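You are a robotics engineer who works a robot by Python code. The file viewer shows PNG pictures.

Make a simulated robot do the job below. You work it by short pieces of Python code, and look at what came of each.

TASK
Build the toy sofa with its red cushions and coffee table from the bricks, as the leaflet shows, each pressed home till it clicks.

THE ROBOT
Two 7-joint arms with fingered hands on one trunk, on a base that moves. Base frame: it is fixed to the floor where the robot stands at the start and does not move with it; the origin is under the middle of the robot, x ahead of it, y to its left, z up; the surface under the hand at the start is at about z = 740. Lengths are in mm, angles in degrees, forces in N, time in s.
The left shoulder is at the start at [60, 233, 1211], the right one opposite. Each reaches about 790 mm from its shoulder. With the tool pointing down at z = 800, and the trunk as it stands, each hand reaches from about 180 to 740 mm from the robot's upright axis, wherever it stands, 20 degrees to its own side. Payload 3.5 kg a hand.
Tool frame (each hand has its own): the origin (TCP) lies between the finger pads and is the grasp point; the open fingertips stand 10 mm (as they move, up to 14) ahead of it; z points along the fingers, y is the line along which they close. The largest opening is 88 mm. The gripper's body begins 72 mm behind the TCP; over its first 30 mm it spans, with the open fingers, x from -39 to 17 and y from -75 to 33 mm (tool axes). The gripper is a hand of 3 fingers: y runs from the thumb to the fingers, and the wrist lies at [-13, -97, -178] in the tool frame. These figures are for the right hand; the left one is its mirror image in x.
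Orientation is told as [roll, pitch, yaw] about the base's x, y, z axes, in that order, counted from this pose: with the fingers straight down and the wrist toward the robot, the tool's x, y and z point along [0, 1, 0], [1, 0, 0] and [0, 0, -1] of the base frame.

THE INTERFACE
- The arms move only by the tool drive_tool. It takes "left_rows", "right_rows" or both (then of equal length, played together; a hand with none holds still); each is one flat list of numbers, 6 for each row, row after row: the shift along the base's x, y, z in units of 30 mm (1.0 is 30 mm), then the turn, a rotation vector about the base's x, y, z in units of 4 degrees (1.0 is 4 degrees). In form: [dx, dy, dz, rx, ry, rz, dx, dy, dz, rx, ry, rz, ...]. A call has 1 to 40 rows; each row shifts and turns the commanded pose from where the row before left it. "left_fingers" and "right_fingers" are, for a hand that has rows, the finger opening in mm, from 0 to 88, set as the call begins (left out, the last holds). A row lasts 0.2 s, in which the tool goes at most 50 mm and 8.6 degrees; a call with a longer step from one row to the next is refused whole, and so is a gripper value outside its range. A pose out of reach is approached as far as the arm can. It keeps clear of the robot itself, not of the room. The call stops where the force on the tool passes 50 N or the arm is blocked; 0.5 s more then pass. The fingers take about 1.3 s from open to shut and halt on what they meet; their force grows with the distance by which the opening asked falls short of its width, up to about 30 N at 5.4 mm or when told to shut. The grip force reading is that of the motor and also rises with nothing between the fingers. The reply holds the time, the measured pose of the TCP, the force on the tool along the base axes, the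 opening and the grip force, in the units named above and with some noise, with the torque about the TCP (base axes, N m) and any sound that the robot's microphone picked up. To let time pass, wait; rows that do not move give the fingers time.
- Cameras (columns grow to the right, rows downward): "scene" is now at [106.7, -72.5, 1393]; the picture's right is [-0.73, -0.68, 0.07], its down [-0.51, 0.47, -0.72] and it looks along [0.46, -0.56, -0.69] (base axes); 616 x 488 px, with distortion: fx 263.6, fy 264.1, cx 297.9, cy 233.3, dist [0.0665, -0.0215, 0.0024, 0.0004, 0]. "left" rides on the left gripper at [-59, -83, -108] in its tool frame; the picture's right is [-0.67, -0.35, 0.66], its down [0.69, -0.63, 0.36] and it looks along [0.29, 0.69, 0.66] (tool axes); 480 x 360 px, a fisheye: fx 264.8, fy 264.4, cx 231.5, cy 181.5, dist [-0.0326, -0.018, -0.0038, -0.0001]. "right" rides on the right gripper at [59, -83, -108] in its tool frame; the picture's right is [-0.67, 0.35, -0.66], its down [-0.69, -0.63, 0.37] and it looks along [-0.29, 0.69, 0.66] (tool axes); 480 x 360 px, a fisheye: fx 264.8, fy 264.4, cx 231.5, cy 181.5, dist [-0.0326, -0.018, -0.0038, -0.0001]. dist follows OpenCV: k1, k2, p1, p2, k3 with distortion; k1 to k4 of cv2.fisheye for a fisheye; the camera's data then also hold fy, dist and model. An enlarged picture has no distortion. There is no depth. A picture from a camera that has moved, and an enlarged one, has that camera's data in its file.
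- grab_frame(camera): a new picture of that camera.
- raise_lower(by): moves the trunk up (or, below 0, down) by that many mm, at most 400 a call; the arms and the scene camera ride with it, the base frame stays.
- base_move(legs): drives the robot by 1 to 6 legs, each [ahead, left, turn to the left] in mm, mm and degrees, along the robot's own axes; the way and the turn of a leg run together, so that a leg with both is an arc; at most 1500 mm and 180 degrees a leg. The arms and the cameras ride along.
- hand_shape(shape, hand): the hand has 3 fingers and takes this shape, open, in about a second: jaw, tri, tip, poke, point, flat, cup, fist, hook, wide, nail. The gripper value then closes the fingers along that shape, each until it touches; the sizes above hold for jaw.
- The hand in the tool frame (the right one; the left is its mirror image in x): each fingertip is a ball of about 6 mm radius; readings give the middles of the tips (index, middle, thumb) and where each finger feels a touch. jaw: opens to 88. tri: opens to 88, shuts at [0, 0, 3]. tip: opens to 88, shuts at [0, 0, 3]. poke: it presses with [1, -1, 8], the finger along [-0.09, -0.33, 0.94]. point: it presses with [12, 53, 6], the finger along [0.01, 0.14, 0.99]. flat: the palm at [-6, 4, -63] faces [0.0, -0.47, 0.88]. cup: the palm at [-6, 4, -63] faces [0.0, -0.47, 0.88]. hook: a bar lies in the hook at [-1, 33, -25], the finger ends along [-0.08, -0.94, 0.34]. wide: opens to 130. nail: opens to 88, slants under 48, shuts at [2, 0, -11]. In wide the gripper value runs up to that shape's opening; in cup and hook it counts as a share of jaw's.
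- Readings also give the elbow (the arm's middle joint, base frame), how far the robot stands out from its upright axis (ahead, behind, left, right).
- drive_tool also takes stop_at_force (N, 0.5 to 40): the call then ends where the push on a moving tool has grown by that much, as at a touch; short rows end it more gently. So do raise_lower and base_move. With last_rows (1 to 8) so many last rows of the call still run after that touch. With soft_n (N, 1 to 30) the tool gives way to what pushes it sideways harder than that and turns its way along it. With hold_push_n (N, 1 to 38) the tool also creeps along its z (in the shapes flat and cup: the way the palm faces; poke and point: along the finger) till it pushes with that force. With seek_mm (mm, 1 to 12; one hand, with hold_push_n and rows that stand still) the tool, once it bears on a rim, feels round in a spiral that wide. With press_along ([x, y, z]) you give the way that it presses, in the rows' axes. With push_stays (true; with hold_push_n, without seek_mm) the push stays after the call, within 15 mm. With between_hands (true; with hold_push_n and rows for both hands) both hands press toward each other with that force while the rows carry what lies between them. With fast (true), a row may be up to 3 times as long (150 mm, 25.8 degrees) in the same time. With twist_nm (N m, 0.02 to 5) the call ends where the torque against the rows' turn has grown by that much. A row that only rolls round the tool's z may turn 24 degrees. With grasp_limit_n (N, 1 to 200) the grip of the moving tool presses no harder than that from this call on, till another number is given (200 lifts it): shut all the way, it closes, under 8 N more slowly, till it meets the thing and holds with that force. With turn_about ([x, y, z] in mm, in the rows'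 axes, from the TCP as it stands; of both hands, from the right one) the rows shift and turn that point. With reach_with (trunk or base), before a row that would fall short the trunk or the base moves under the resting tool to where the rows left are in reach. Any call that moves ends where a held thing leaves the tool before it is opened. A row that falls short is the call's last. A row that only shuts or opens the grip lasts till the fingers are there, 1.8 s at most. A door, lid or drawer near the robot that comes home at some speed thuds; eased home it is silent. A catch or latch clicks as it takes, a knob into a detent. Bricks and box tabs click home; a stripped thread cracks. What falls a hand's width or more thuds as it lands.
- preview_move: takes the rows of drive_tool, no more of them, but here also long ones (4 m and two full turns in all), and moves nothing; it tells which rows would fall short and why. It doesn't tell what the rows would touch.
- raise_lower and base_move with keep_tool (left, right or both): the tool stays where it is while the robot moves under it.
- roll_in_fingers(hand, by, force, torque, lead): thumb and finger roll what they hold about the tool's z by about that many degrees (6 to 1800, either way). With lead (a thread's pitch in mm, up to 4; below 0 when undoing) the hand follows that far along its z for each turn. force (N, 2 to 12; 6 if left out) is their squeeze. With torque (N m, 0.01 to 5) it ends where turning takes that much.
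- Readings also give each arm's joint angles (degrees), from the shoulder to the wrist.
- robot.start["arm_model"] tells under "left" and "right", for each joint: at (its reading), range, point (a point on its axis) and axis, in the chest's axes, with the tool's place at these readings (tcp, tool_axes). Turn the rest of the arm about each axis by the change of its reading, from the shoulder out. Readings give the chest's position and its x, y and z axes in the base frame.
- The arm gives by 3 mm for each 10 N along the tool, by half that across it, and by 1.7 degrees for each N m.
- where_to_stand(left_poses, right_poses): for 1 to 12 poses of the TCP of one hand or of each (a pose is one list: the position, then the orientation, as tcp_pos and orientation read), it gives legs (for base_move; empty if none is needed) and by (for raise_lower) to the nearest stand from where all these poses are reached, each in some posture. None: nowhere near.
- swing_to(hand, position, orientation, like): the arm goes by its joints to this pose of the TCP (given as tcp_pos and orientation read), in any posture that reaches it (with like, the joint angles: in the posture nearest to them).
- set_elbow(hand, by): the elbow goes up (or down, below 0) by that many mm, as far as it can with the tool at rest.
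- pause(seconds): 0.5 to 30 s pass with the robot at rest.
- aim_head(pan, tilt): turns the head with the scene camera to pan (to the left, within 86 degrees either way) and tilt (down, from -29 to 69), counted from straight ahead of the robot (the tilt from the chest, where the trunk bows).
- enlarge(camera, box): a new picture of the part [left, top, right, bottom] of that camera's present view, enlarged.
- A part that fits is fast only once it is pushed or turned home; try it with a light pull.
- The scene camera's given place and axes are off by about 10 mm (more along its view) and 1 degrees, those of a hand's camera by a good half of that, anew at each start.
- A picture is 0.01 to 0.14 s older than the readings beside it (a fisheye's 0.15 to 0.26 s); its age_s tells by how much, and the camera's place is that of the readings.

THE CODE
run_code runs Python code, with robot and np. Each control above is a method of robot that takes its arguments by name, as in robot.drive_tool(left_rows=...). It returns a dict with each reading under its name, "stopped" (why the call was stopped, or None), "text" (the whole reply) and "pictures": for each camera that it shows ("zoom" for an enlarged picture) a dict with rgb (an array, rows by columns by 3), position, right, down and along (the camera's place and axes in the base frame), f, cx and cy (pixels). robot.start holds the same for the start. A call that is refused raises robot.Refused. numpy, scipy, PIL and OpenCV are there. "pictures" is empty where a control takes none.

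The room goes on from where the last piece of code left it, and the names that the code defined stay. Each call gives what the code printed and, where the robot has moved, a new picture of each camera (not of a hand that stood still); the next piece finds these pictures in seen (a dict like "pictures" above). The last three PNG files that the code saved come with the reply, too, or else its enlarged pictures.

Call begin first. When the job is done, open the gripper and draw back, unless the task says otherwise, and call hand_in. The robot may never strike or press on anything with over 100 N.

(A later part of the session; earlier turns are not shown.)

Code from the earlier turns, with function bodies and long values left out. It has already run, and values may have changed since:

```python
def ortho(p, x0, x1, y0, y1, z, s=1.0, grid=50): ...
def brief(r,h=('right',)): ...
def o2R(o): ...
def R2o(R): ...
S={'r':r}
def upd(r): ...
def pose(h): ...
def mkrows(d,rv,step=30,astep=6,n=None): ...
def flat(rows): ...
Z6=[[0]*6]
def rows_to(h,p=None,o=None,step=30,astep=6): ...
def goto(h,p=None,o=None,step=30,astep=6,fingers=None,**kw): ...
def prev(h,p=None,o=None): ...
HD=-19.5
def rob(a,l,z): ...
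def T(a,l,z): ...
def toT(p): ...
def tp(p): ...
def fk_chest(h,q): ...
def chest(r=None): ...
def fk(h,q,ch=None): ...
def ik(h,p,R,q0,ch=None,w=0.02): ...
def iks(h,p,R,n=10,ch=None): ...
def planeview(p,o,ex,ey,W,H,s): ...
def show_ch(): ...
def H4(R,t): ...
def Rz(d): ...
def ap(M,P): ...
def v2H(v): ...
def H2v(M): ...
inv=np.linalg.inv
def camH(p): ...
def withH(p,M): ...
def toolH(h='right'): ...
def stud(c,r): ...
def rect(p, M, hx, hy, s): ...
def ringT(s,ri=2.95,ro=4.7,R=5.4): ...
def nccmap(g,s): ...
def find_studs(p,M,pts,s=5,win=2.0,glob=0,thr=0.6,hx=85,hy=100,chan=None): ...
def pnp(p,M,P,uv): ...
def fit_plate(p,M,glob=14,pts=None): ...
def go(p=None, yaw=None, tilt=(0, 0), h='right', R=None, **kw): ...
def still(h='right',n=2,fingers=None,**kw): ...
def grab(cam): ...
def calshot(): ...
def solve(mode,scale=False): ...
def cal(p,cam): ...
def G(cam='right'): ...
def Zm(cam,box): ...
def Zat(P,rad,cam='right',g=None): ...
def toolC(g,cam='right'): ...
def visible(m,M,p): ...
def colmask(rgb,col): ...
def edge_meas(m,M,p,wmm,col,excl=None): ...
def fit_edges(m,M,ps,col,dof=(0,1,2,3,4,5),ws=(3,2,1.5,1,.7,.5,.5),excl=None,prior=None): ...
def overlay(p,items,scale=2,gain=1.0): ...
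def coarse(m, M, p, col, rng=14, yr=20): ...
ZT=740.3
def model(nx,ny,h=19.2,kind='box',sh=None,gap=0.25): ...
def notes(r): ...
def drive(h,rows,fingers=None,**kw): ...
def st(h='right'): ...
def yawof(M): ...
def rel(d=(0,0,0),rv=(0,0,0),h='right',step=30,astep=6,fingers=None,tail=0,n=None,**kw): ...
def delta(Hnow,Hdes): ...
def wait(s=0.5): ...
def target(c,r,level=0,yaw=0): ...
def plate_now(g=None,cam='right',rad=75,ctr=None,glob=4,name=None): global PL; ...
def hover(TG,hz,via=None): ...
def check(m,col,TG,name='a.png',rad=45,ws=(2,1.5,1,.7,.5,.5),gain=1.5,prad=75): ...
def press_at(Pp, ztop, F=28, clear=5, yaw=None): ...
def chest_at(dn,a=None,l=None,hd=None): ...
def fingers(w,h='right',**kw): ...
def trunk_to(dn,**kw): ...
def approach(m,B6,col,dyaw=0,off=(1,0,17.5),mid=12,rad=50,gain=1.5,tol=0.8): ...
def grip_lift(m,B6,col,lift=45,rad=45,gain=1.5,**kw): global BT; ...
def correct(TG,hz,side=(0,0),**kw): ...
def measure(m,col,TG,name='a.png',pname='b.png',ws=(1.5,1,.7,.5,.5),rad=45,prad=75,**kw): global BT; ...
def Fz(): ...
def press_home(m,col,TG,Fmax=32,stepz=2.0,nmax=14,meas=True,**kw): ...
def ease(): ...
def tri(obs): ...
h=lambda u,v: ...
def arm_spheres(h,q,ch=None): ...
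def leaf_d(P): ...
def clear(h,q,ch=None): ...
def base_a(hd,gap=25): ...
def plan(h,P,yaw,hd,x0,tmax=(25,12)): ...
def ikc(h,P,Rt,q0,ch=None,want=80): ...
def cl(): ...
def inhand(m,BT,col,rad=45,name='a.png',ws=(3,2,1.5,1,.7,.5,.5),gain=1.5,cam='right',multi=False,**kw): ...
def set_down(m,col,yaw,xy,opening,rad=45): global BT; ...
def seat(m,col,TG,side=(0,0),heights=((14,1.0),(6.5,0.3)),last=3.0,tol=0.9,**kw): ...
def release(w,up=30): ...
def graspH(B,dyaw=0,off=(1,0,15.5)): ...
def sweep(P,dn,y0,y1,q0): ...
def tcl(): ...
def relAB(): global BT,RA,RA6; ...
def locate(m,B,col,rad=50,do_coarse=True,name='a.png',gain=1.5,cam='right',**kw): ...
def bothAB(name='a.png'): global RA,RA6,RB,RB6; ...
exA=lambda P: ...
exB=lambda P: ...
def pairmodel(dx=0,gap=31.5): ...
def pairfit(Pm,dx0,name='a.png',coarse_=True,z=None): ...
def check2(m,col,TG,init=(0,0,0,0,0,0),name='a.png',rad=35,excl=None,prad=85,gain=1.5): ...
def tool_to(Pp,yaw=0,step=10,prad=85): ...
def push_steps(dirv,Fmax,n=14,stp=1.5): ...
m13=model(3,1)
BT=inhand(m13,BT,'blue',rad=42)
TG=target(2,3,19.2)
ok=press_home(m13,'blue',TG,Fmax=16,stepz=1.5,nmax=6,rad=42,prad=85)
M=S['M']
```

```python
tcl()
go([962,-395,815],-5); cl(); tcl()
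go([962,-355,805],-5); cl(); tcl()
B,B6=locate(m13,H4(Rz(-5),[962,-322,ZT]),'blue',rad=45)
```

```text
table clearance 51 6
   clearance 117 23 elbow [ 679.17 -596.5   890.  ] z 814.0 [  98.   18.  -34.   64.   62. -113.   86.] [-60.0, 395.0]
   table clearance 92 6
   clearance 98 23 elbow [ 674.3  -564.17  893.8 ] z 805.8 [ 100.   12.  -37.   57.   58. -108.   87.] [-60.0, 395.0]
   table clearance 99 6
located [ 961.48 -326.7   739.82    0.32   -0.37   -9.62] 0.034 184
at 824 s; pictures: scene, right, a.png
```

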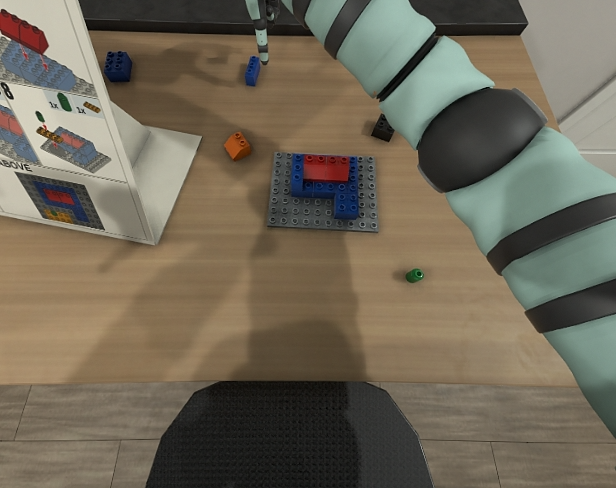

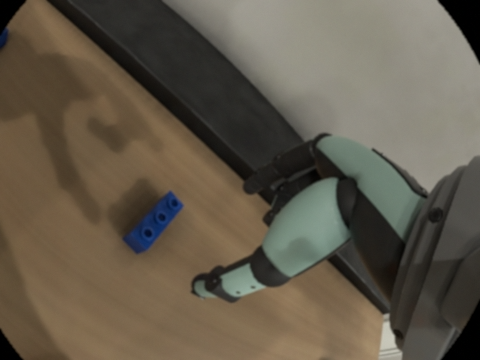

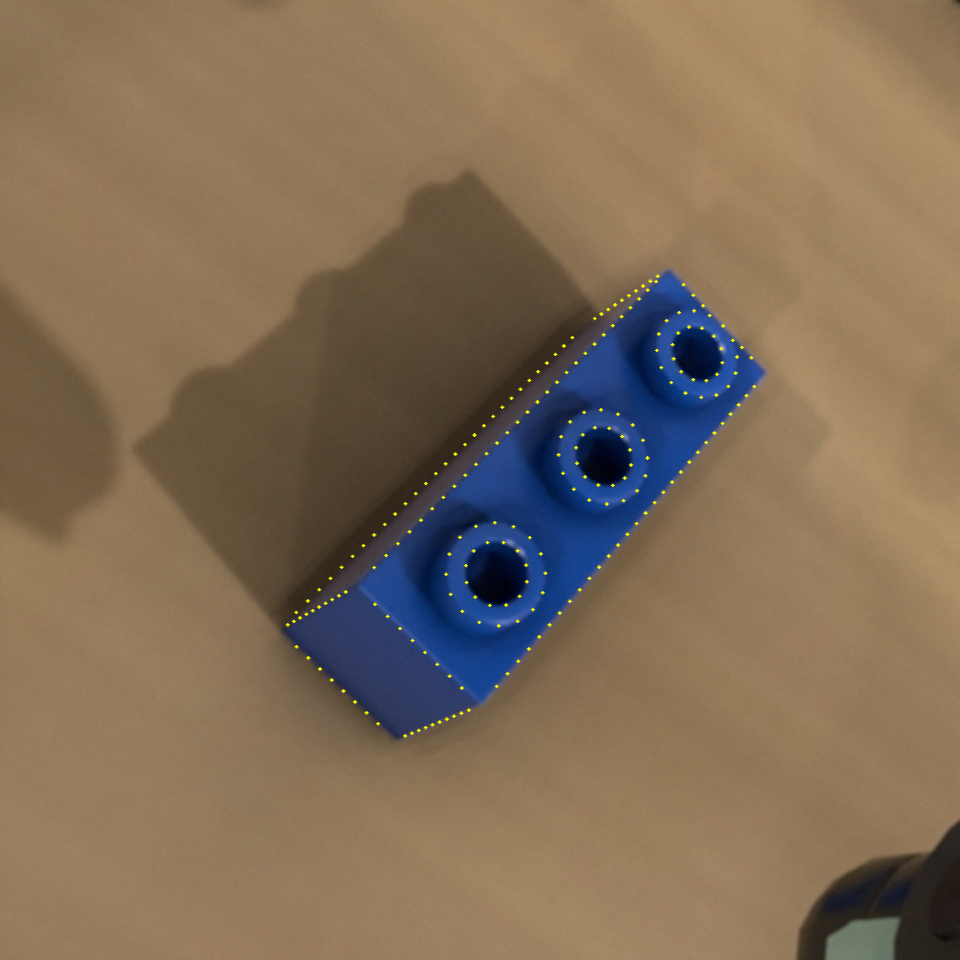

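```python
go([961.5,-328,800],-9.6); wait(); cl(); tcl()
B,B6=locate(m13,B6,'blue',do_coarse=False,rad=42)
B6=approach(m13,B6,'blue',off=(0.5,0,17.5),rad=42); c1=cl(); c2=tcl()
def pinch(m,B6,col,f=14,lift=45,rad=42,gain=1.5):
    global BT
    BT=inv(toolC(S['z']))@B6
    drive('right',Z6,0,grasp_limit_n=5); wait(1.0); st(); print(S['r'].get('right_touch'),S['r']['right_fingertips'])
    drive('right',Z6,0,grasp_limit_n=f); wait(1.0); st(); print(S['r'].get('right_touch'),S['r']['right_fingertips'])
    rel([0,0,lift],step=10); wait(); st()
    BT=inhand(m,BT,col,rad=rad,gain=gain)
d,rv=delta(toolC(S['z']),graspH(B6,0,(0.5,0,17.5)))
if np.abs(d).max()<2: pinch(m13,B6,'blue')
```

```text
clearance 76 15 elbow [ 670.16 -528.51  914.9 ] z 800.2 [ 105.    7.  -38.   47.   55. -106.   90.] [-60.0, 395.0]
   table clearance 114 6
located [ 961.84 -326.12  739.76    0.01   -0.3    -9.43] 0.039 184
located [ 962.15 -325.91  738.82    0.12   -0.3    -9.49] 0.033 171
  to go [  0.21  -0.25 -11.11] [0.05 0.18 0.07]
located [ 961.44 -326.41  738.93   -0.04   -0.24   -9.38] 0.033 165
  to go [-0.17  0.94  0.27] [ 0.18 -0.4   0.08]
located [ 961.43 -326.07  738.94   -0.04   -0.23   -9.43] 0.029 161
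  to go [-0.98 -0.42  0.18] [-0.24  0.01  0.07]
t 832.0 pos [ 962.96 -325.11  754.8 ] yaw,tl,ta [-9.4  -0.15  0.28] F [ 0.46 -0.69 -0.2 ] T [ 0.    0.02 -0.02] w 68.8 gf 0.0 q [ 102.    6.  -42.   46.   53. -100.   90.] 
   clearance 79 23 elbow [ 664.47 -528.62  895.7 ] z 754.8 [ 102.    6.  -42.   46.   53. -100.   90.] [-60.0, 395.0]
   table clearance 96 6
t 834.7 pos [ 962.92 -325.01  754.9 ] yaw,tl,ta [-9.4  -0.15  0.28] F [ 0.33 -0.63  0.4 ] T [0.01 0.01 0.  ] w 42.4 gf 5.4 q [ 102.    6.  -42.   46.   53. -100.   90.] 
[[0.1, 21.6, 3.1], None, [0.3, -25.8, 3.2]] [[0.1, 26.8, 2.5], [-6.4, -2.7, -48.0], [-0.1, -30.6, 3.0]]
t 836.4 pos [ 962.92 -325.01  754.9 ] yaw,tl,ta [-9.4  -0.15  0.28] F [ 0.25  0.19 -0.1 ] T [-0.03 -0.    0.01] w 40.1 gf 13.6 q [ 102.    6.  -42.   46.   53. -100.   90.] 
[[0.2, 22.4, 2.5], None, [0.0, -25.8, 1.2]] [[-0.5, 25.0, 2.6], [-7.5, -2.0, -49.4], [-1.0, -29.0, 1.7]]
t 838.2 pos [ 961.44 -323.52  801.6 ] yaw,tl,ta [-9.4  -0.15  0.28] F [ 0.11 -0.6  -0.6 ] T [-0.   -0.02  0.  ] w 40.1 gf 14.0 q [ 105.    7.  -38.   47.   56. -106.   90.] 
in hand (y,x,up | rot): [ -0.1   -1.4  -17.37  -0.49  -0.37   0.51] 0.035 158
at 838 s; pictures: scene, right, a.png
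```

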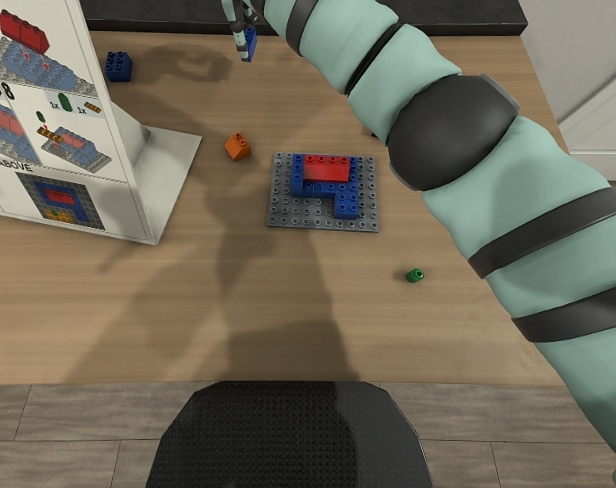

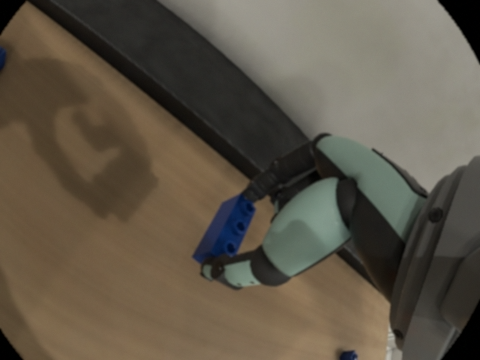

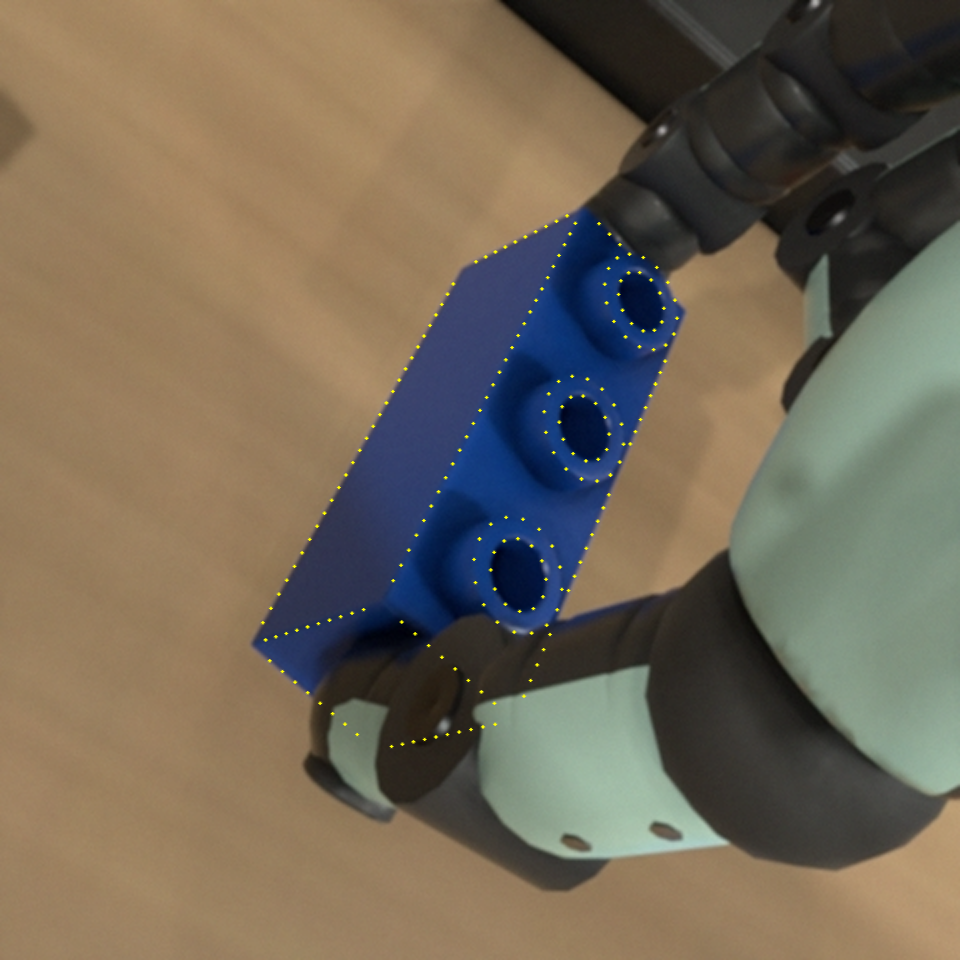

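```python
go([955,-400,830],-5); cl(); tcl()
go([880,-440,835],-5); cl(); tcl()
trunk_to(140,keep_tool='right'); 
go([790,-470,835],-4); cl(); tcl()
trunk_to(220,keep_tool='right'); st()
TG=target(7,3,19.2)
hover(TG,45); cl(); tcl()
hover(TG,30); E=measure(m13,'blue',TG,rad=42,prad=90)
```

```text
clearance 109 23 elbow [ 679.3  -601.65  894.2 ] z 829.0 [  97.   19.  -34.   67.   64. -117.   89.] [-60.0, 395.0]
   table clearance 95 6
   clearance 114 23 elbow [ 663.41 -645.15  847.4 ] z 837.1 [  87.   24.  -28.   94.   81. -143.  109.] [-60.0, 395.0]
   table clearance 50 6
[-140.0, 315.0] [  48.04    3.64 1056.2 ] 15.058195187335572 [694.0, 259.0, 531.0, 336.0] [589.07 -13.43 981.6 ] [ 881.11 -439.38  835.6 ]
   clearance 157 23 elbow [ 576.94 -699.96  882.9 ] z 837.6 [  62.   28.  -35.  110.   70. -133.  107.] [-140.0, 315.0]
   table clearance 86 6
[-220.0, 235.0] [  14.36    3.18 1139.6 ] 8.69647471054825 [603.0, 259.0, 530.0, 387.0] [ 589.39  -11.63 1060.9 ] [ 789.57 -469.68  837.4 ]
t 846.1 pos [ 789.57 -469.68  837.4 ] yaw,tl,ta [-4.1  0.  -0. ] F [-0.71 -0.68  0.1 ] T [0. 0. 0.] w 40.1 gf 14.0 q [  54.   27.  -45.   96.   53. -106.   95.] 
t 847.8 pos [ 729.36 -482.09  830.5 ] yaw,tl,ta [-3.6  -0.03  0.5 ] F [-0.73 -0.05  0.4 ] T [-0.    0.01 -0.03] w 40.1 gf 14.1 q [  45.   30.  -45.  111.   53. -114.  101.] 
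   clearance 192 23 elbow [ 498.67 -737.76  935.3 ] z 830.5 [  45.   30.  -45.  111.   53. -114.  101.] [-220.0, 235.0]
   table clearance 139 6
t 848.8 pos [ 729.6  -479.77  812.6 ] yaw,tl,ta [-3.    0.58  0.43] F [-0.04  0.41  0.5 ] T [0.03 0.   0.  ] w 40.1 gf 13.8 q [  45.   30.  -46.  109.   51. -110.   99.] 
in hand (y,x,up | rot): [ -0.34  -1.04 -17.26  -0.28   0.01   0.73] 0.033 161
plate [ 723.88 -443.34  749.63   -0.11    0.15   -3.09] 0.21 23
ERR (plate axes) [-0.16  2.58 29.43  0.23  0.39  0.72]
at 849 s; pictures: scene, right, left, a.png, b.png
```

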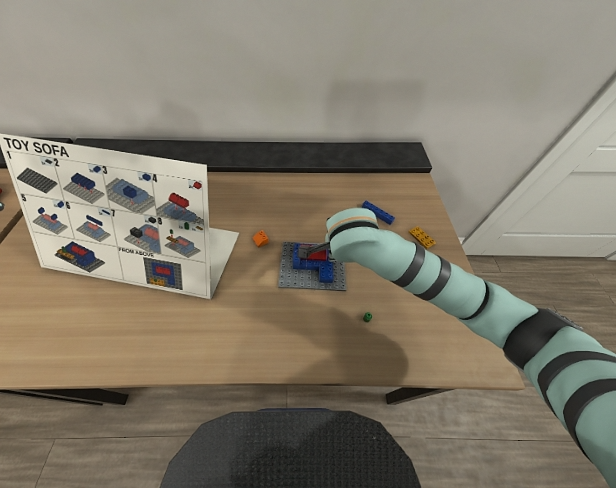

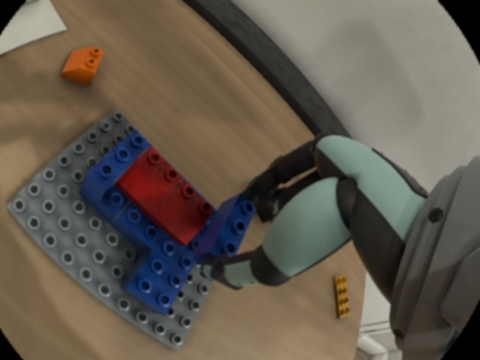

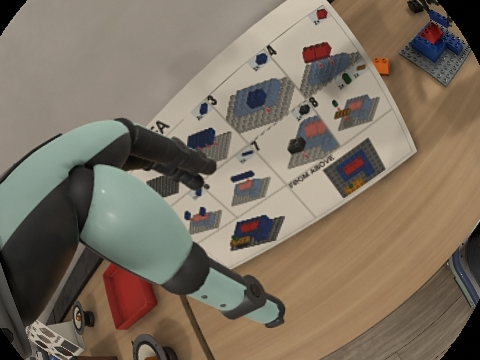

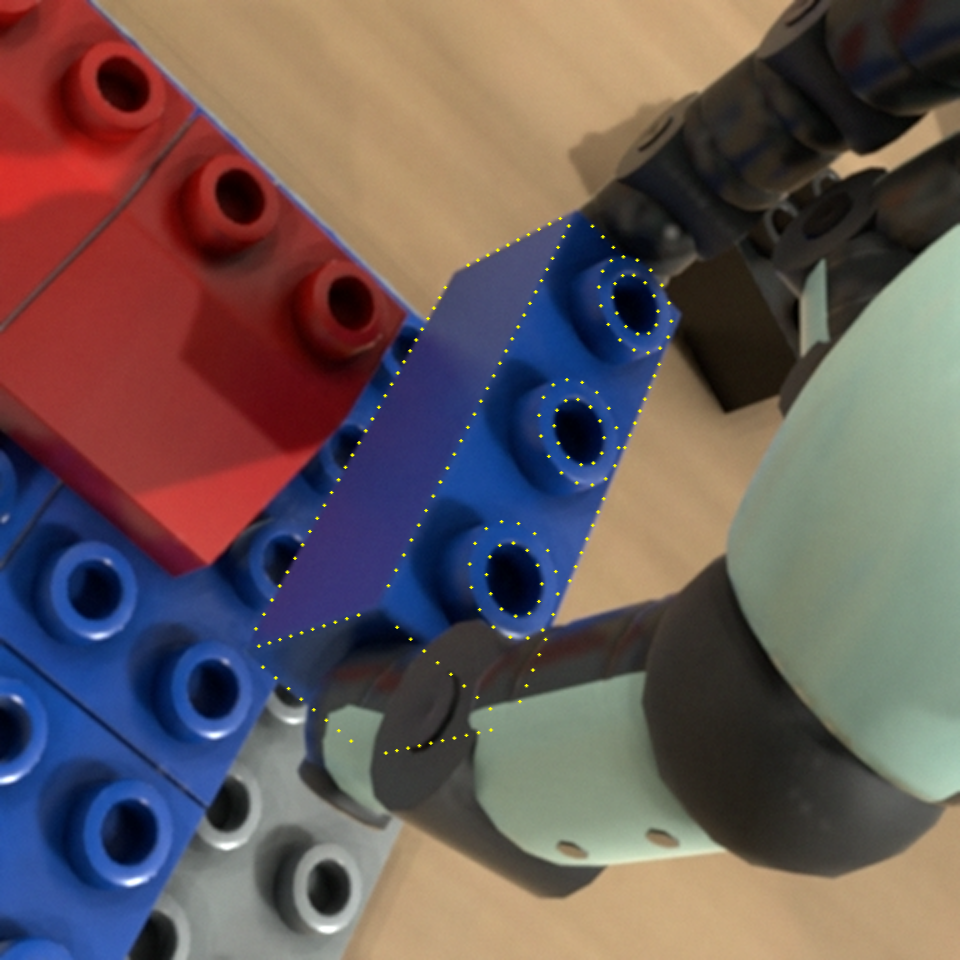

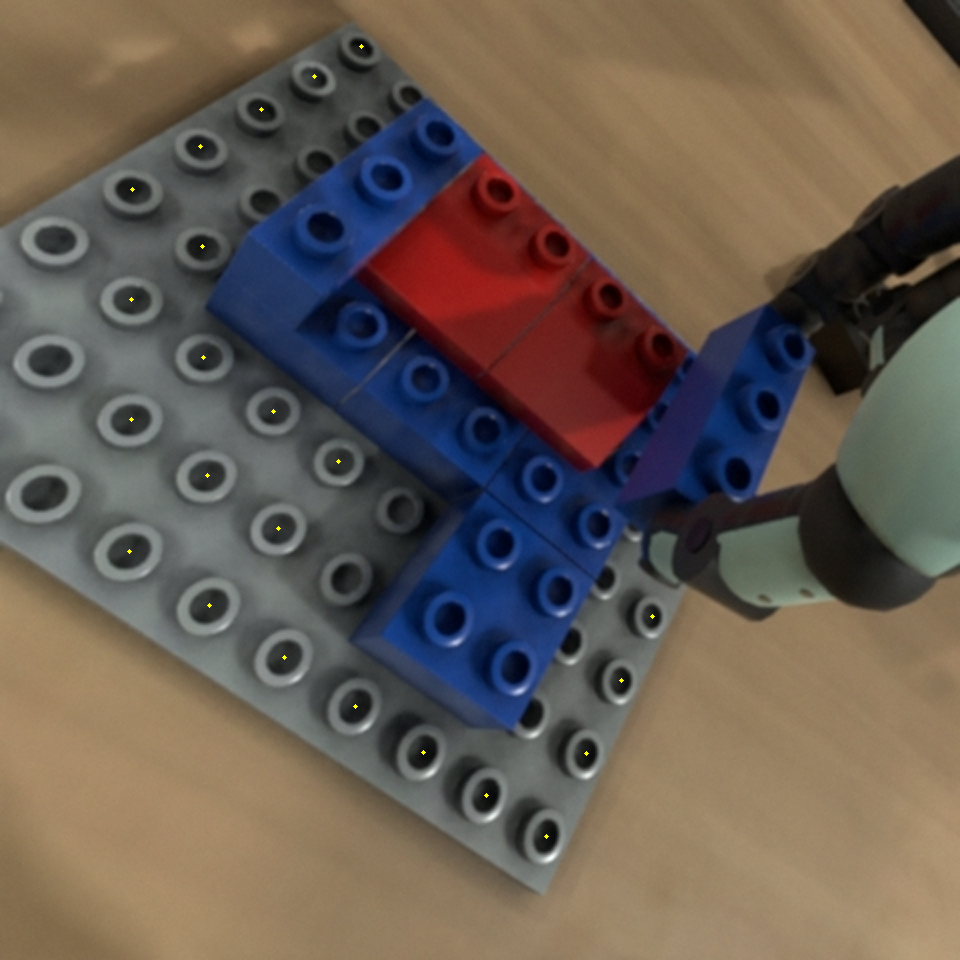

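```python
correct(TG,25,side=(0,-2)); wait(); measure(m13,'blue',TG,rad=42,prad=90,name=None,pname=None)
ok=seat(m13,'blue',TG,side=(0,-1.3),heights=((21,1.3),(14,1.0),(6.5,0.3)),last=3.7,rad=42,prad=90); print(ok)
```

```text
corr [-0.2  -4.51 -4.42] [-0.26 -0.38 -0.72]
in hand (y,x,up | rot): [ -0.25  -1.14 -17.35  -0.36  -0.05   0.73] 0.039 157
plate [ 722.   -443.49  751.64   -0.02    0.19   -3.07] 0.21 23
ERR (plate axes) [-0.37 -1.96 24.77  0.13 -0.1  -0.28]
  corr [ 0.4   0.29 -3.77] [-0.13  0.11  0.28]
in hand (y,x,up | rot): [ -0.4   -1.07 -17.2   -0.31  -0.01   0.73] 0.032 156
plate [ 722.28 -442.33  751.1    -0.15    0.24   -3.08] 0.22 23
ERR (plate axes) [ 0.07 -1.36 20.87  0.14 -0.04  0.22]
t 851.4 pos [ 727.18 -484.02  804.2 ] yaw,tl,ta [-3.4   0.18  0.31] F [0.69 0.46 0.2 ] T [-0.01  0.01 -0.01] w 40.1 gf 13.8 q [  44.   31.  -48.  108.   48. -107.   99.] 
  corr [-0.08  0.09 -6.87] [-0.13  0.04 -0.22]
in hand (y,x,up | rot): [ -0.52  -1.04 -17.09  -0.32   0.07   0.7 ] 0.031 152
plate [ 723.14 -442.39  750.38   -0.16    0.15   -3.  ] 0.22 22
ERR (plate axes) [ 0.34 -1.18 14.11  0.05  0.03 -0.31]
t 852.7 pos [ 729.69 -483.03  796.2 ] yaw,tl,ta [-4.    0.18  0.31] F [ 0.06  0.13 -0.3 ] T [-0.03 -0.02  0.  ] w 40.1 gf 14.0 q [  44.   31.  -48.  107.   47. -106.   99.] 
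  corr [-0.33  0.81 -7.61] [-0.05 -0.03  0.31]
in hand (y,x,up | rot): [ -0.76  -0.93 -16.89  -0.45   0.25   0.56] 0.04 146
plate [ 722.4  -442.38  750.38   -0.05    0.17   -2.99] 0.23 21
ERR (plate axes) [-1.05  0.08  6.45 -0.14  0.27  0.04]
t 853.8 pos [ 728.61 -484.16  787.6 ] yaw,tl,ta [-3.5   0.39  0.22] F [0.44 0.26 0.4 ] T [-0.02 -0.02  0.02] w 40.1 gf 13.9 q [  43.   31.  -49.  106.   46. -104.   99.] 
  corr [ 0.94 -0.56  0.05] [ 0.13 -0.28 -0.04]
in hand (y,x,up | rot): [ -0.83  -0.93 -16.83  -0.48   0.29   0.56] 0.038 145
plate [ 722.42 -443.18  749.76   -0.      0.15   -3.11] 0.21 21
ERR (plate axes) [ 0.32 -0.24  5.71 -0.18  0.32  0.04]
t 855.0 pos [ 730.25 -484.    788.4 ] yaw,tl,ta [-3.5   0.38  0.32] F [-0.16 -0.16 -0.2 ] T [ 0.03  0.04 -0.03] w 40.1 gf 13.9 q [  43.   31.  -49.  106.   46. -104.   98.] 
  corr [-0.42  0.08 -2.  ] [ 0.16 -0.33 -0.04]
in hand (y,x,up | rot): [ -0.72  -0.96 -16.95  -0.49   0.28   0.57] 0.039 142
plate [ 722.8  -442.22  750.42   -0.02    0.23   -3.12] 0.22 21
ERR (plate axes) [ 0.62 -0.62  4.13 -0.21 -0.15  0.06]
t 856.2 pos [ 730.18 -483.81  786.2 ] yaw,tl,ta [-3.5  -0.11  0.19] F [ 1.68 -0.25 -1.  ] T [-0.03  0.01  0.  ] w 40.1 gf 14.2 q [  43.   31.  -49.  106.   45. -103.   98.] 
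True
at 856 s; pictures: scene, right, a.png, b.png
```

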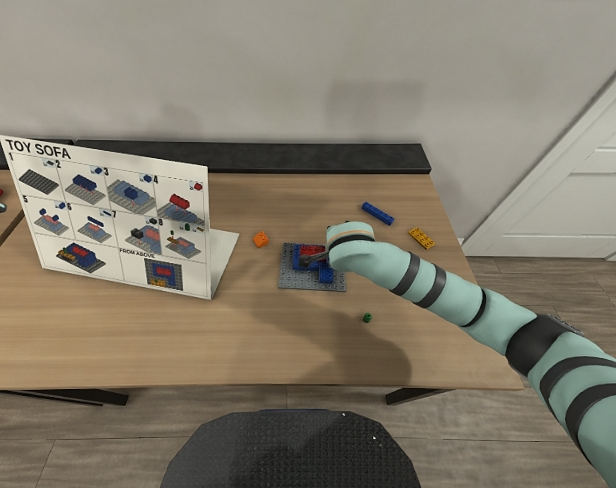

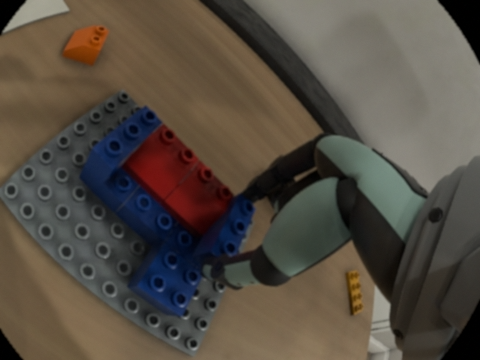

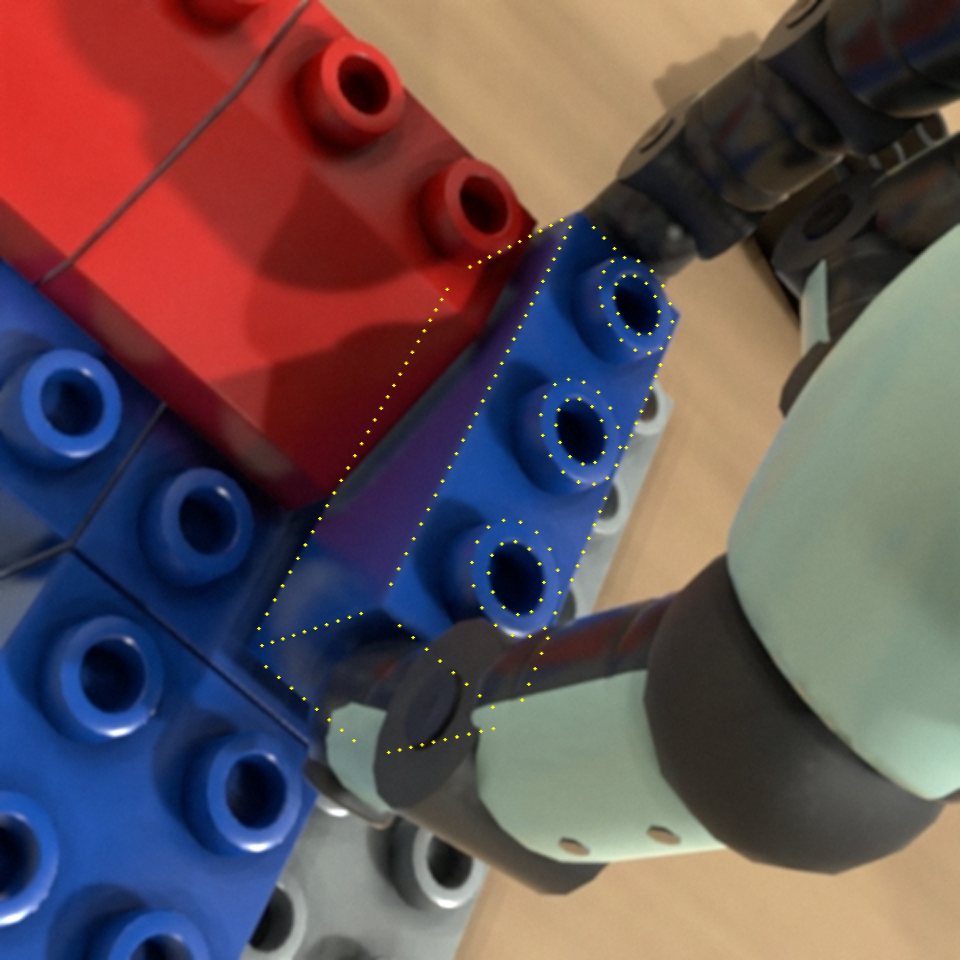

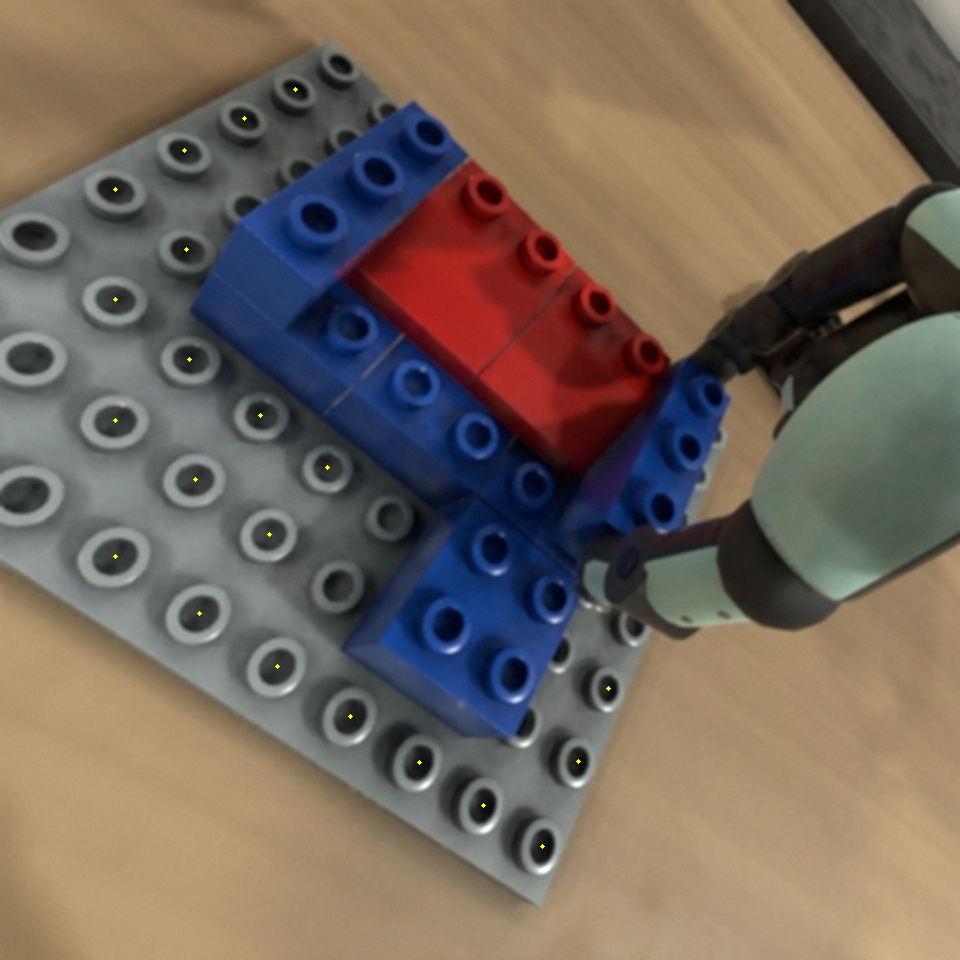

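```python
rel([-0.3,0.4,-0.5],tail=2)
ok=press_home(m13,'blue',TG,Fmax=16,stepz=1.5,nmax=7,rad=42,prad=90); print(ok)
E=measure(m13,'blue',TG,rad=42,prad=90,pname=None)
```

```text
t 858.6 pos [ 730.22 -484.22  785.6 ] yaw,tl,ta [-3.5  -0.11  0.19] F [ 0.26 -0.44  3.9 ] T [-0.03 -0.    0.  ] w 40.1 gf 13.9 q [  43.   31.  -50.  106.   44. -103.   98.] 
in hand (y,x,up | rot): [ -0.65  -1.1  -16.45  -0.93   0.1    0.63] 0.037 140
plate [ 722.63 -443.52  750.     -0.1     0.25   -2.83] 0.24 21
ERR (plate axes) [-0.02 -0.05  3.02 -0.66 -0.38 -0.01]
t 859.4 pos [ 730.13 -484.25  785.1 ] yaw,tl,ta [-3.5  -0.12  0.29] F [0.  0.  4.7] T [-0.01  0.01  0.  ] w 40.0 gf 13.9 q [  43.   31.  -50.  106.   44. -103.   98.] 
in hand (y,x,up | rot): [ -0.59  -0.7  -16.07   0.51   0.07   0.53] 0.037 144
plate [ 722.66 -443.17  750.16   -0.12    0.27   -2.84] 0.24 21
ERR (plate axes) [-0.04  0.    2.84  0.82 -0.46 -0.1 ]
t 860.3 pos [ 729.6  -483.38  783.  ] yaw,tl,ta [-3.5  -0.12  0.29] F [-0.55 -0.83  6.6 ] T [0.   0.02 0.01] w 40.5 gf 13.5 q [  43.   31.  -50.  105.   44. -102.   98.] 
in hand (y,x,up | rot): [ -1.09  -0.79 -15.81   0.54   0.04   0.55] 0.044 138
plate [ 723.02 -442.53  751.15    0.03    0.21   -2.81] 0.24 22
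ERR (plate axes) [ 0.05 -0.03  2.46  0.91 -0.41 -0.07]
t 861.2 pos [ 728.82 -483.87  781.6 ] yaw,tl,ta [-3.5  -0.12  0.29] F [ 0.44 -0.06  6.2 ] T [-0.    0.01  0.03] w 40.5 gf 14.4 q [  43.   31.  -50.  105.   44. -102.   98.] 
in hand (y,x,up | rot): [ -1.14  -0.83 -15.75   0.26   0.08   0.55] 0.046 138
plate [ 723.   -444.28  750.25   -0.02    0.28   -2.9 ] 0.25 21
ERR (plate axes) [-0.07 -0.04  0.59  0.63 -0.4  -0.08]
   >> heard: click
t 862.1 pos [ 729.95 -483.47  780.6 ] yaw,tl,ta [-3.5  -0.12  0.29] F [ 0.04 -0.41  7.3 ] T [-0.01 -0.03  0.01] w 40.5 gf 14.1 q [  43.   31.  -50.  105.   44. -102.   98.] 
in hand (y,x,up | rot): [ -0.59  -1.07 -16.08   0.28  -0.24   0.74] 0.048 138
plate [ 722.85 -444.37  750.96   -0.02    0.19   -3.  ] 0.24 21
ERR (plate axes) [ 0.44 -0.27 -0.44  0.64 -0.72  0.08]
True
in hand (y,x,up | rot): [ -0.83  -0.94 -15.86   0.27  -0.12   0.67] 0.051 138
plate [ 722.85 -444.37  750.96   -0.03    0.2    -3.  ] 0.24 21
ERR (plate axes) [ 0.2  -0.14 -0.22  0.63 -0.6   0.02]
at 862 s; pictures: scene, right, a.png
```

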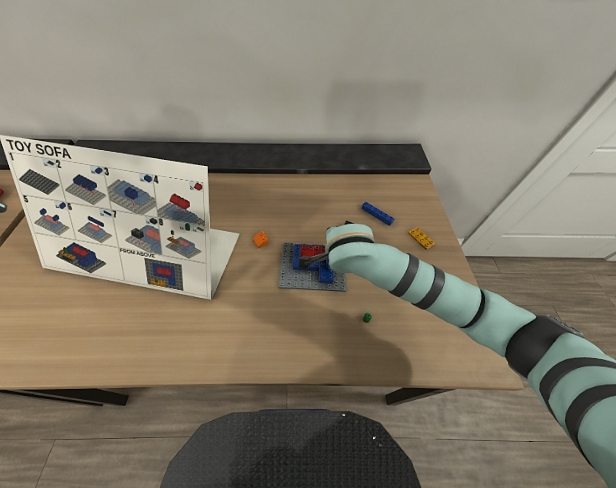

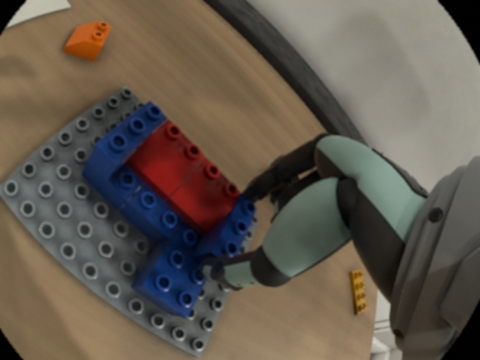

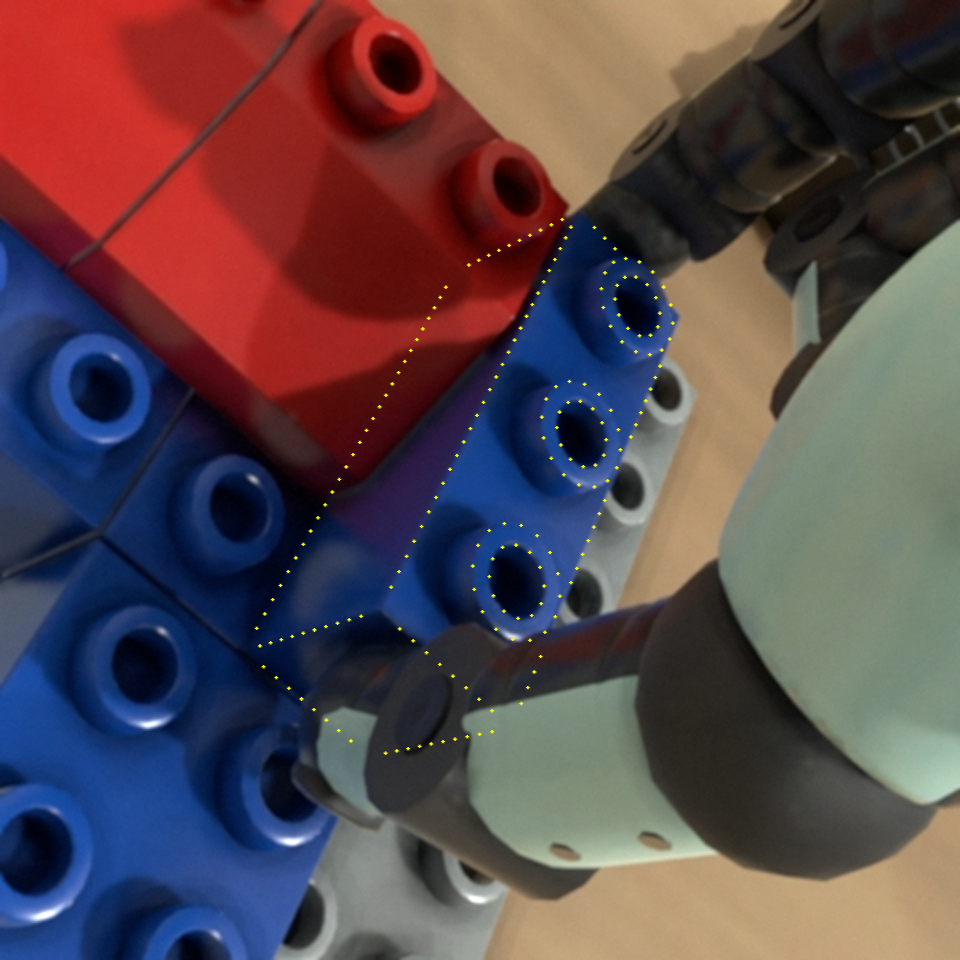

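```python
rel([0,0,-1.5],tail=3); st()
release(60,up=40); fingers(70)
check(m13,'blue',TG,rad=42,prad=90)
M=S['M']; PL=H4(Rz(yawof(M)),[M[0,3],M[1,3],750.7])
go([790,-540,845],10); cl()
r=upd(robot.hand_shape(shape='wide',hand='right')); print(r['right_fingertips'],r['right_grip_width'])
for w in (96,92,112):
    fingers(w); wait(); print(w,S['r']['right_fingertips'],S['r']['right_grip_width'])
trunk_to(150,keep_tool='right'); st(); tcl()
print(prev('right',T(893,-632,800),[0,0,HD+45])); print(prev('right',T(893,-632,753),[0,0,HD+45]))
```

```text
t 863.0 pos [ 729.88 -482.65  780.6 ] yaw,tl,ta [-3.5  -0.12  0.29] F [-1.27  0.29 10.1 ] T [-0.02  0.05  0.  ] w 40.4 gf 13.7 q [  43.   31.  -50.  105.   44. -102.   98.] 
t 864.8 pos [ 728.97 -483.07  781.3 ] yaw,tl,ta [-3.5  -0.11  0.19] F [ 0.45 -0.37  0.9 ] T [-0.03 -0.01  0.02] w 40.4 gf 14.4 q [  43.   30.  -50.  105.   44. -102.   98.] 
plate [ 723.25 -443.05  750.51   -0.28    0.2    -2.95] 0.22 25
placed brick vs target [ 0.98 -0.76 -1.51 -0.54 -0.82  0.11] 0.064 171 | z,tilt only [ 0.04  0.03 -0.3   0.16 -0.2   0.  ] 0.067 148
   clearance 252 23 elbow [ 505.54 -785.61  981.8 ] z 845.7 [ 49.  42. -41. 102.  59. -88.  71.] [-220.0, 235.0]
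[[5.0, 69.4, -11.5], [-9.4, 64.8, -8.6], [-1.0, -69.4, -12.2]] 127.5
96 [[5.3, 52.7, 0.5], [-9.6, 54.1, 1.0], [0.1, -53.6, -0.5]] 97.3
92 [[5.4, 51.7, 0.6], [-9.5, 51.1, 1.8], [-0.1, -52.1, -0.1]] 92.2
112 [[4.7, 60.9, -5.2], [-9.0, 61.5, -4.2], [0.7, -62.2, -5.7]] 112.8
[-150.0, 305.0] [  43.46    3.4  1066.5 ] 14.11092855317611 [634.0, 259.0, 513.0, 482.0] [588.71 -12.4  993.9 ] [ 790.71 -541.2   845.4 ]
t 878.4 pos [ 790.71 -541.2   845.4 ] yaw,tl,ta [ 9.8  -0.18  0.13] F [-0.16  0.16  0.  ] T [0.01 0.   0.01] w 112.8 gf 0.1 q [  59.   49.  -36.  114.   73. -104.   82.] 
   table clearance 139 6
every row is in reach
right fingertips at the last pose, as now bent (base frame): [[684.0, -862.0, 805.0], [691.0, -875.0, 804.0], [575.0, -920.0, 806.0]]
every row is in reach
right fingertips at the last pose, as now bent (base frame): [[684.0, -862.0, 758.0], [691.0, -875.0, 757.0], [575.0, -920.0, 759.0]]
at 878 s; pictures: scene, right, left, a.png
```

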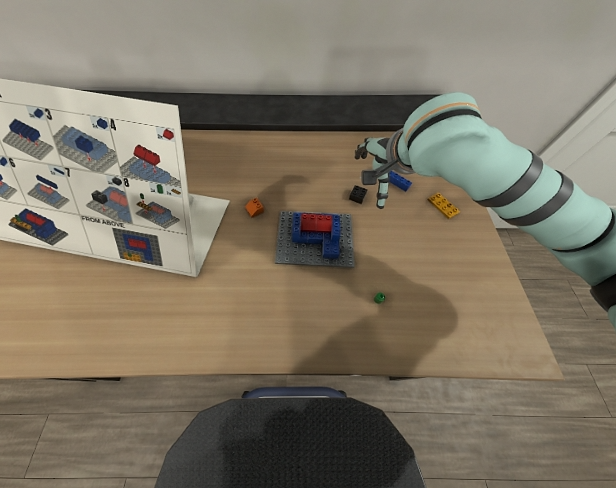

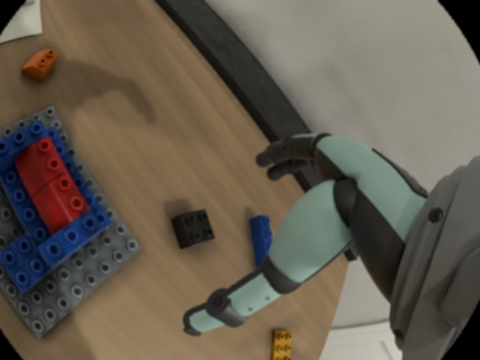

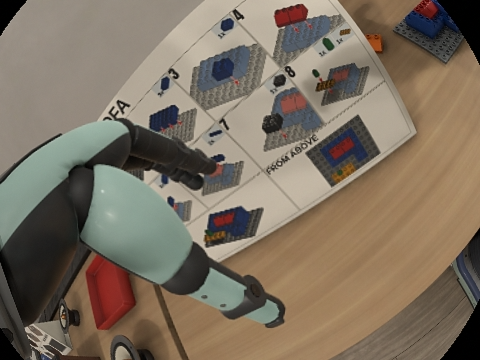

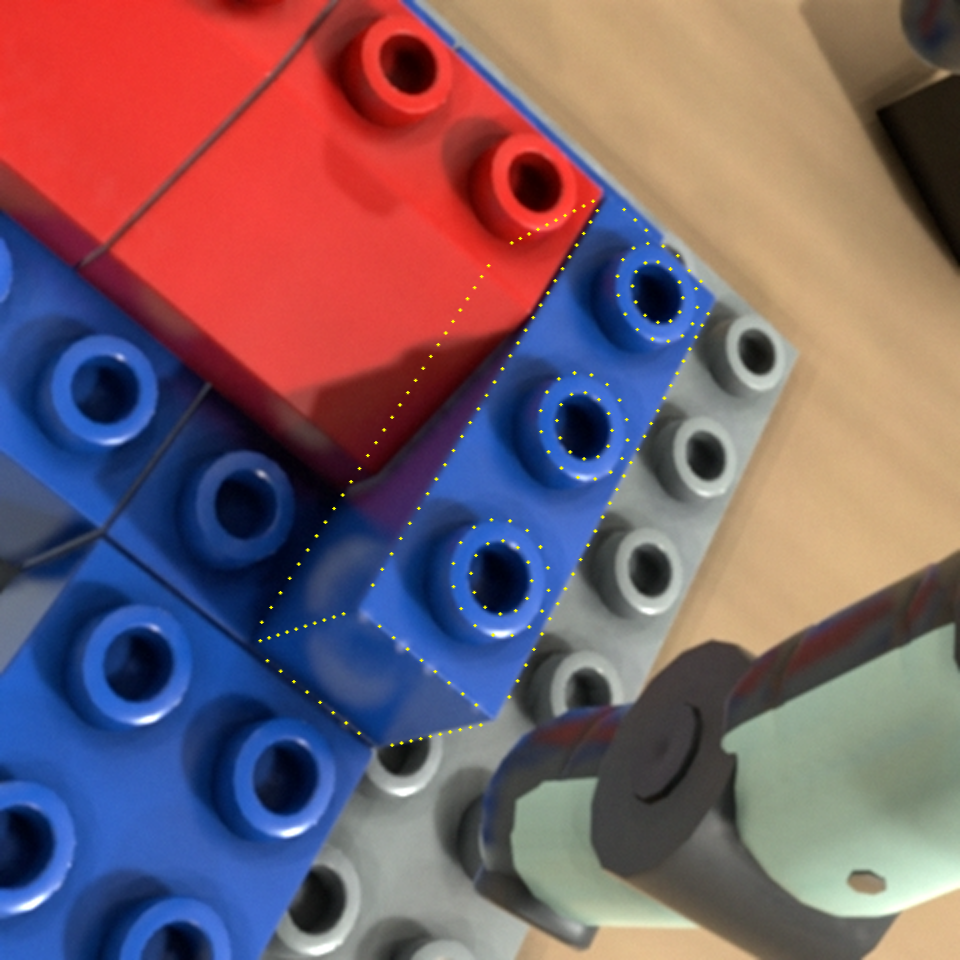

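```python
go([893,-632,830],45); go([893,-632,800],45); wait(); st(); tcl()
m16=model(6,1)
B,B6=locate(m16,H4(Rz(45),[893,-632,ZT]),'blue',rad=65)
```

```text
t 881.5 pos [ 890.68 -632.67  802.3 ] yaw,tl,ta [44.9  -0.    0.28] F [-1.04 -0.37 -0.1 ] T [-0.02 -0.01  0.02] w 112.8 gf 0.0 q [ 61.  46. -27.  72.  95. -80.  -2.] 
   table clearance 143 6
located [ 889.1  -634.93  739.37   -0.45   -0.28   47.19] 0.04 354
at 881 s; pictures: scene, right, a.png
```

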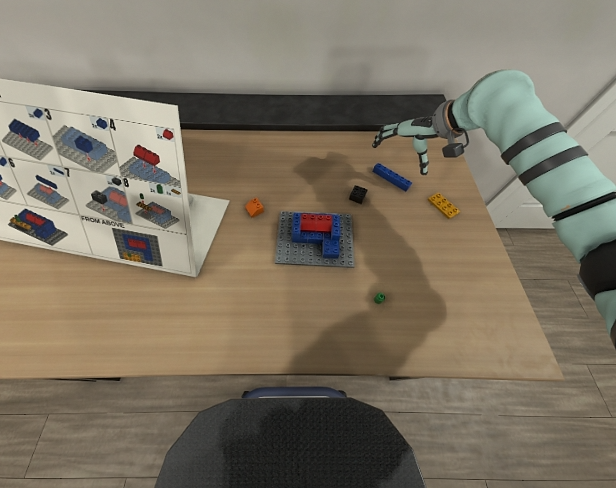

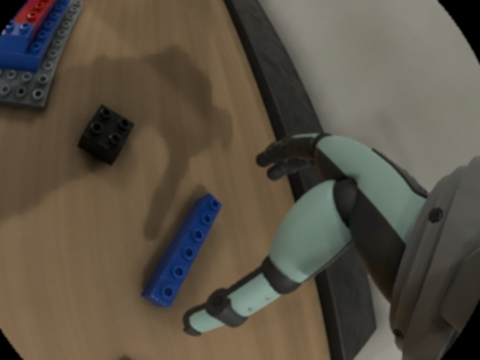

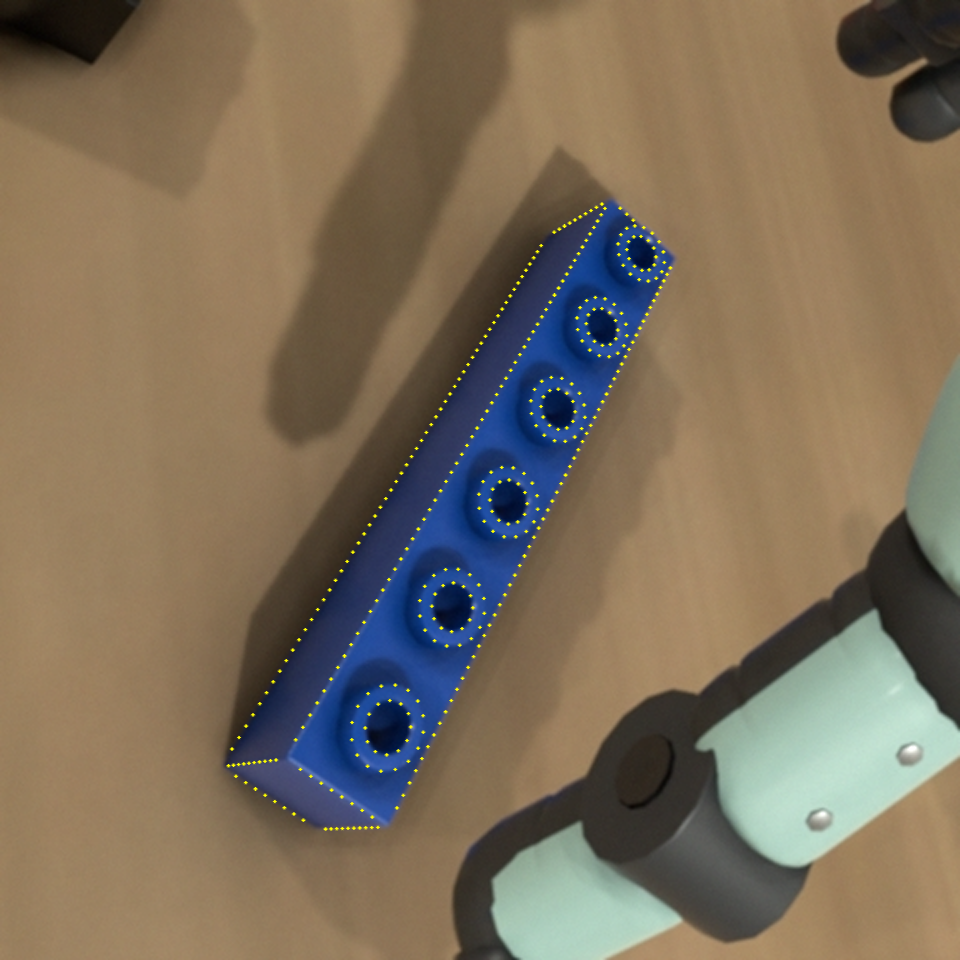

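```python
B6=approach(m16,B6,'blue',off=(-0.7,0,14.5),rad=65)
BT=inv(toolC(S['z']))@B6
drive('right',Z6,0,grasp_limit_n=5); wait(1.0); st(); print(S['r'].get('right_touch'),S['r']['right_fingertips'])
BT=inhand(m16,BT,'blue',rad=68)
```

```text
located [ 888.98 -634.62  739.93   -0.4    -0.3    47.24] 0.055 276
  to go [ -1.14  -0.86 -11.32] [0.09 0.43 0.13]
located [ 889.44 -634.76  740.14    0.02   -0.21   47.36] 0.063 244
  to go [ 1.48 -0.14 -1.32] [ 0.17 -0.36 -0.25]
located [ 889.44 -635.4   737.31   -0.05   -0.33   47.36] 0.065 247
  to go [ 0.42 -0.32  0.31] [0.22 0.14 0.26]
t 887.7 pos [ 890.17 -634.23  752.7 ] yaw,tl,ta [47.   -0.15 -0.14] F [ 0.36 -0.72 -0.2 ] T [-0.    0.01 -0.02] w 112.8 gf 0.1 q [ 58.  43. -27.  67.  93. -75. -11.] 
t 890.4 pos [ 888.45 -633.57  754.  ] yaw,tl,ta [47.   -0.14  0.  ] F [ 0.13 -0.38  2.1 ] T [-0.01 -0.01 -0.02] w 90.8 gf 4.9 q [ 58.  43. -27.  67.  93. -75. -11.] 
[[5.7, 47.4, -4.9], None, [-0.9, -48.3, -4.9]] [[4.9, 54.3, 0.6], [-8.8, 47.3, 3.8], [-0.6, -52.7, -0.7]]
in hand (y,x,up | rot): [  1.34   0.5  -15.56   0.48  -0.52   0.56] 0.073 221
at 890 s; pictures: scene, right, a.png
```

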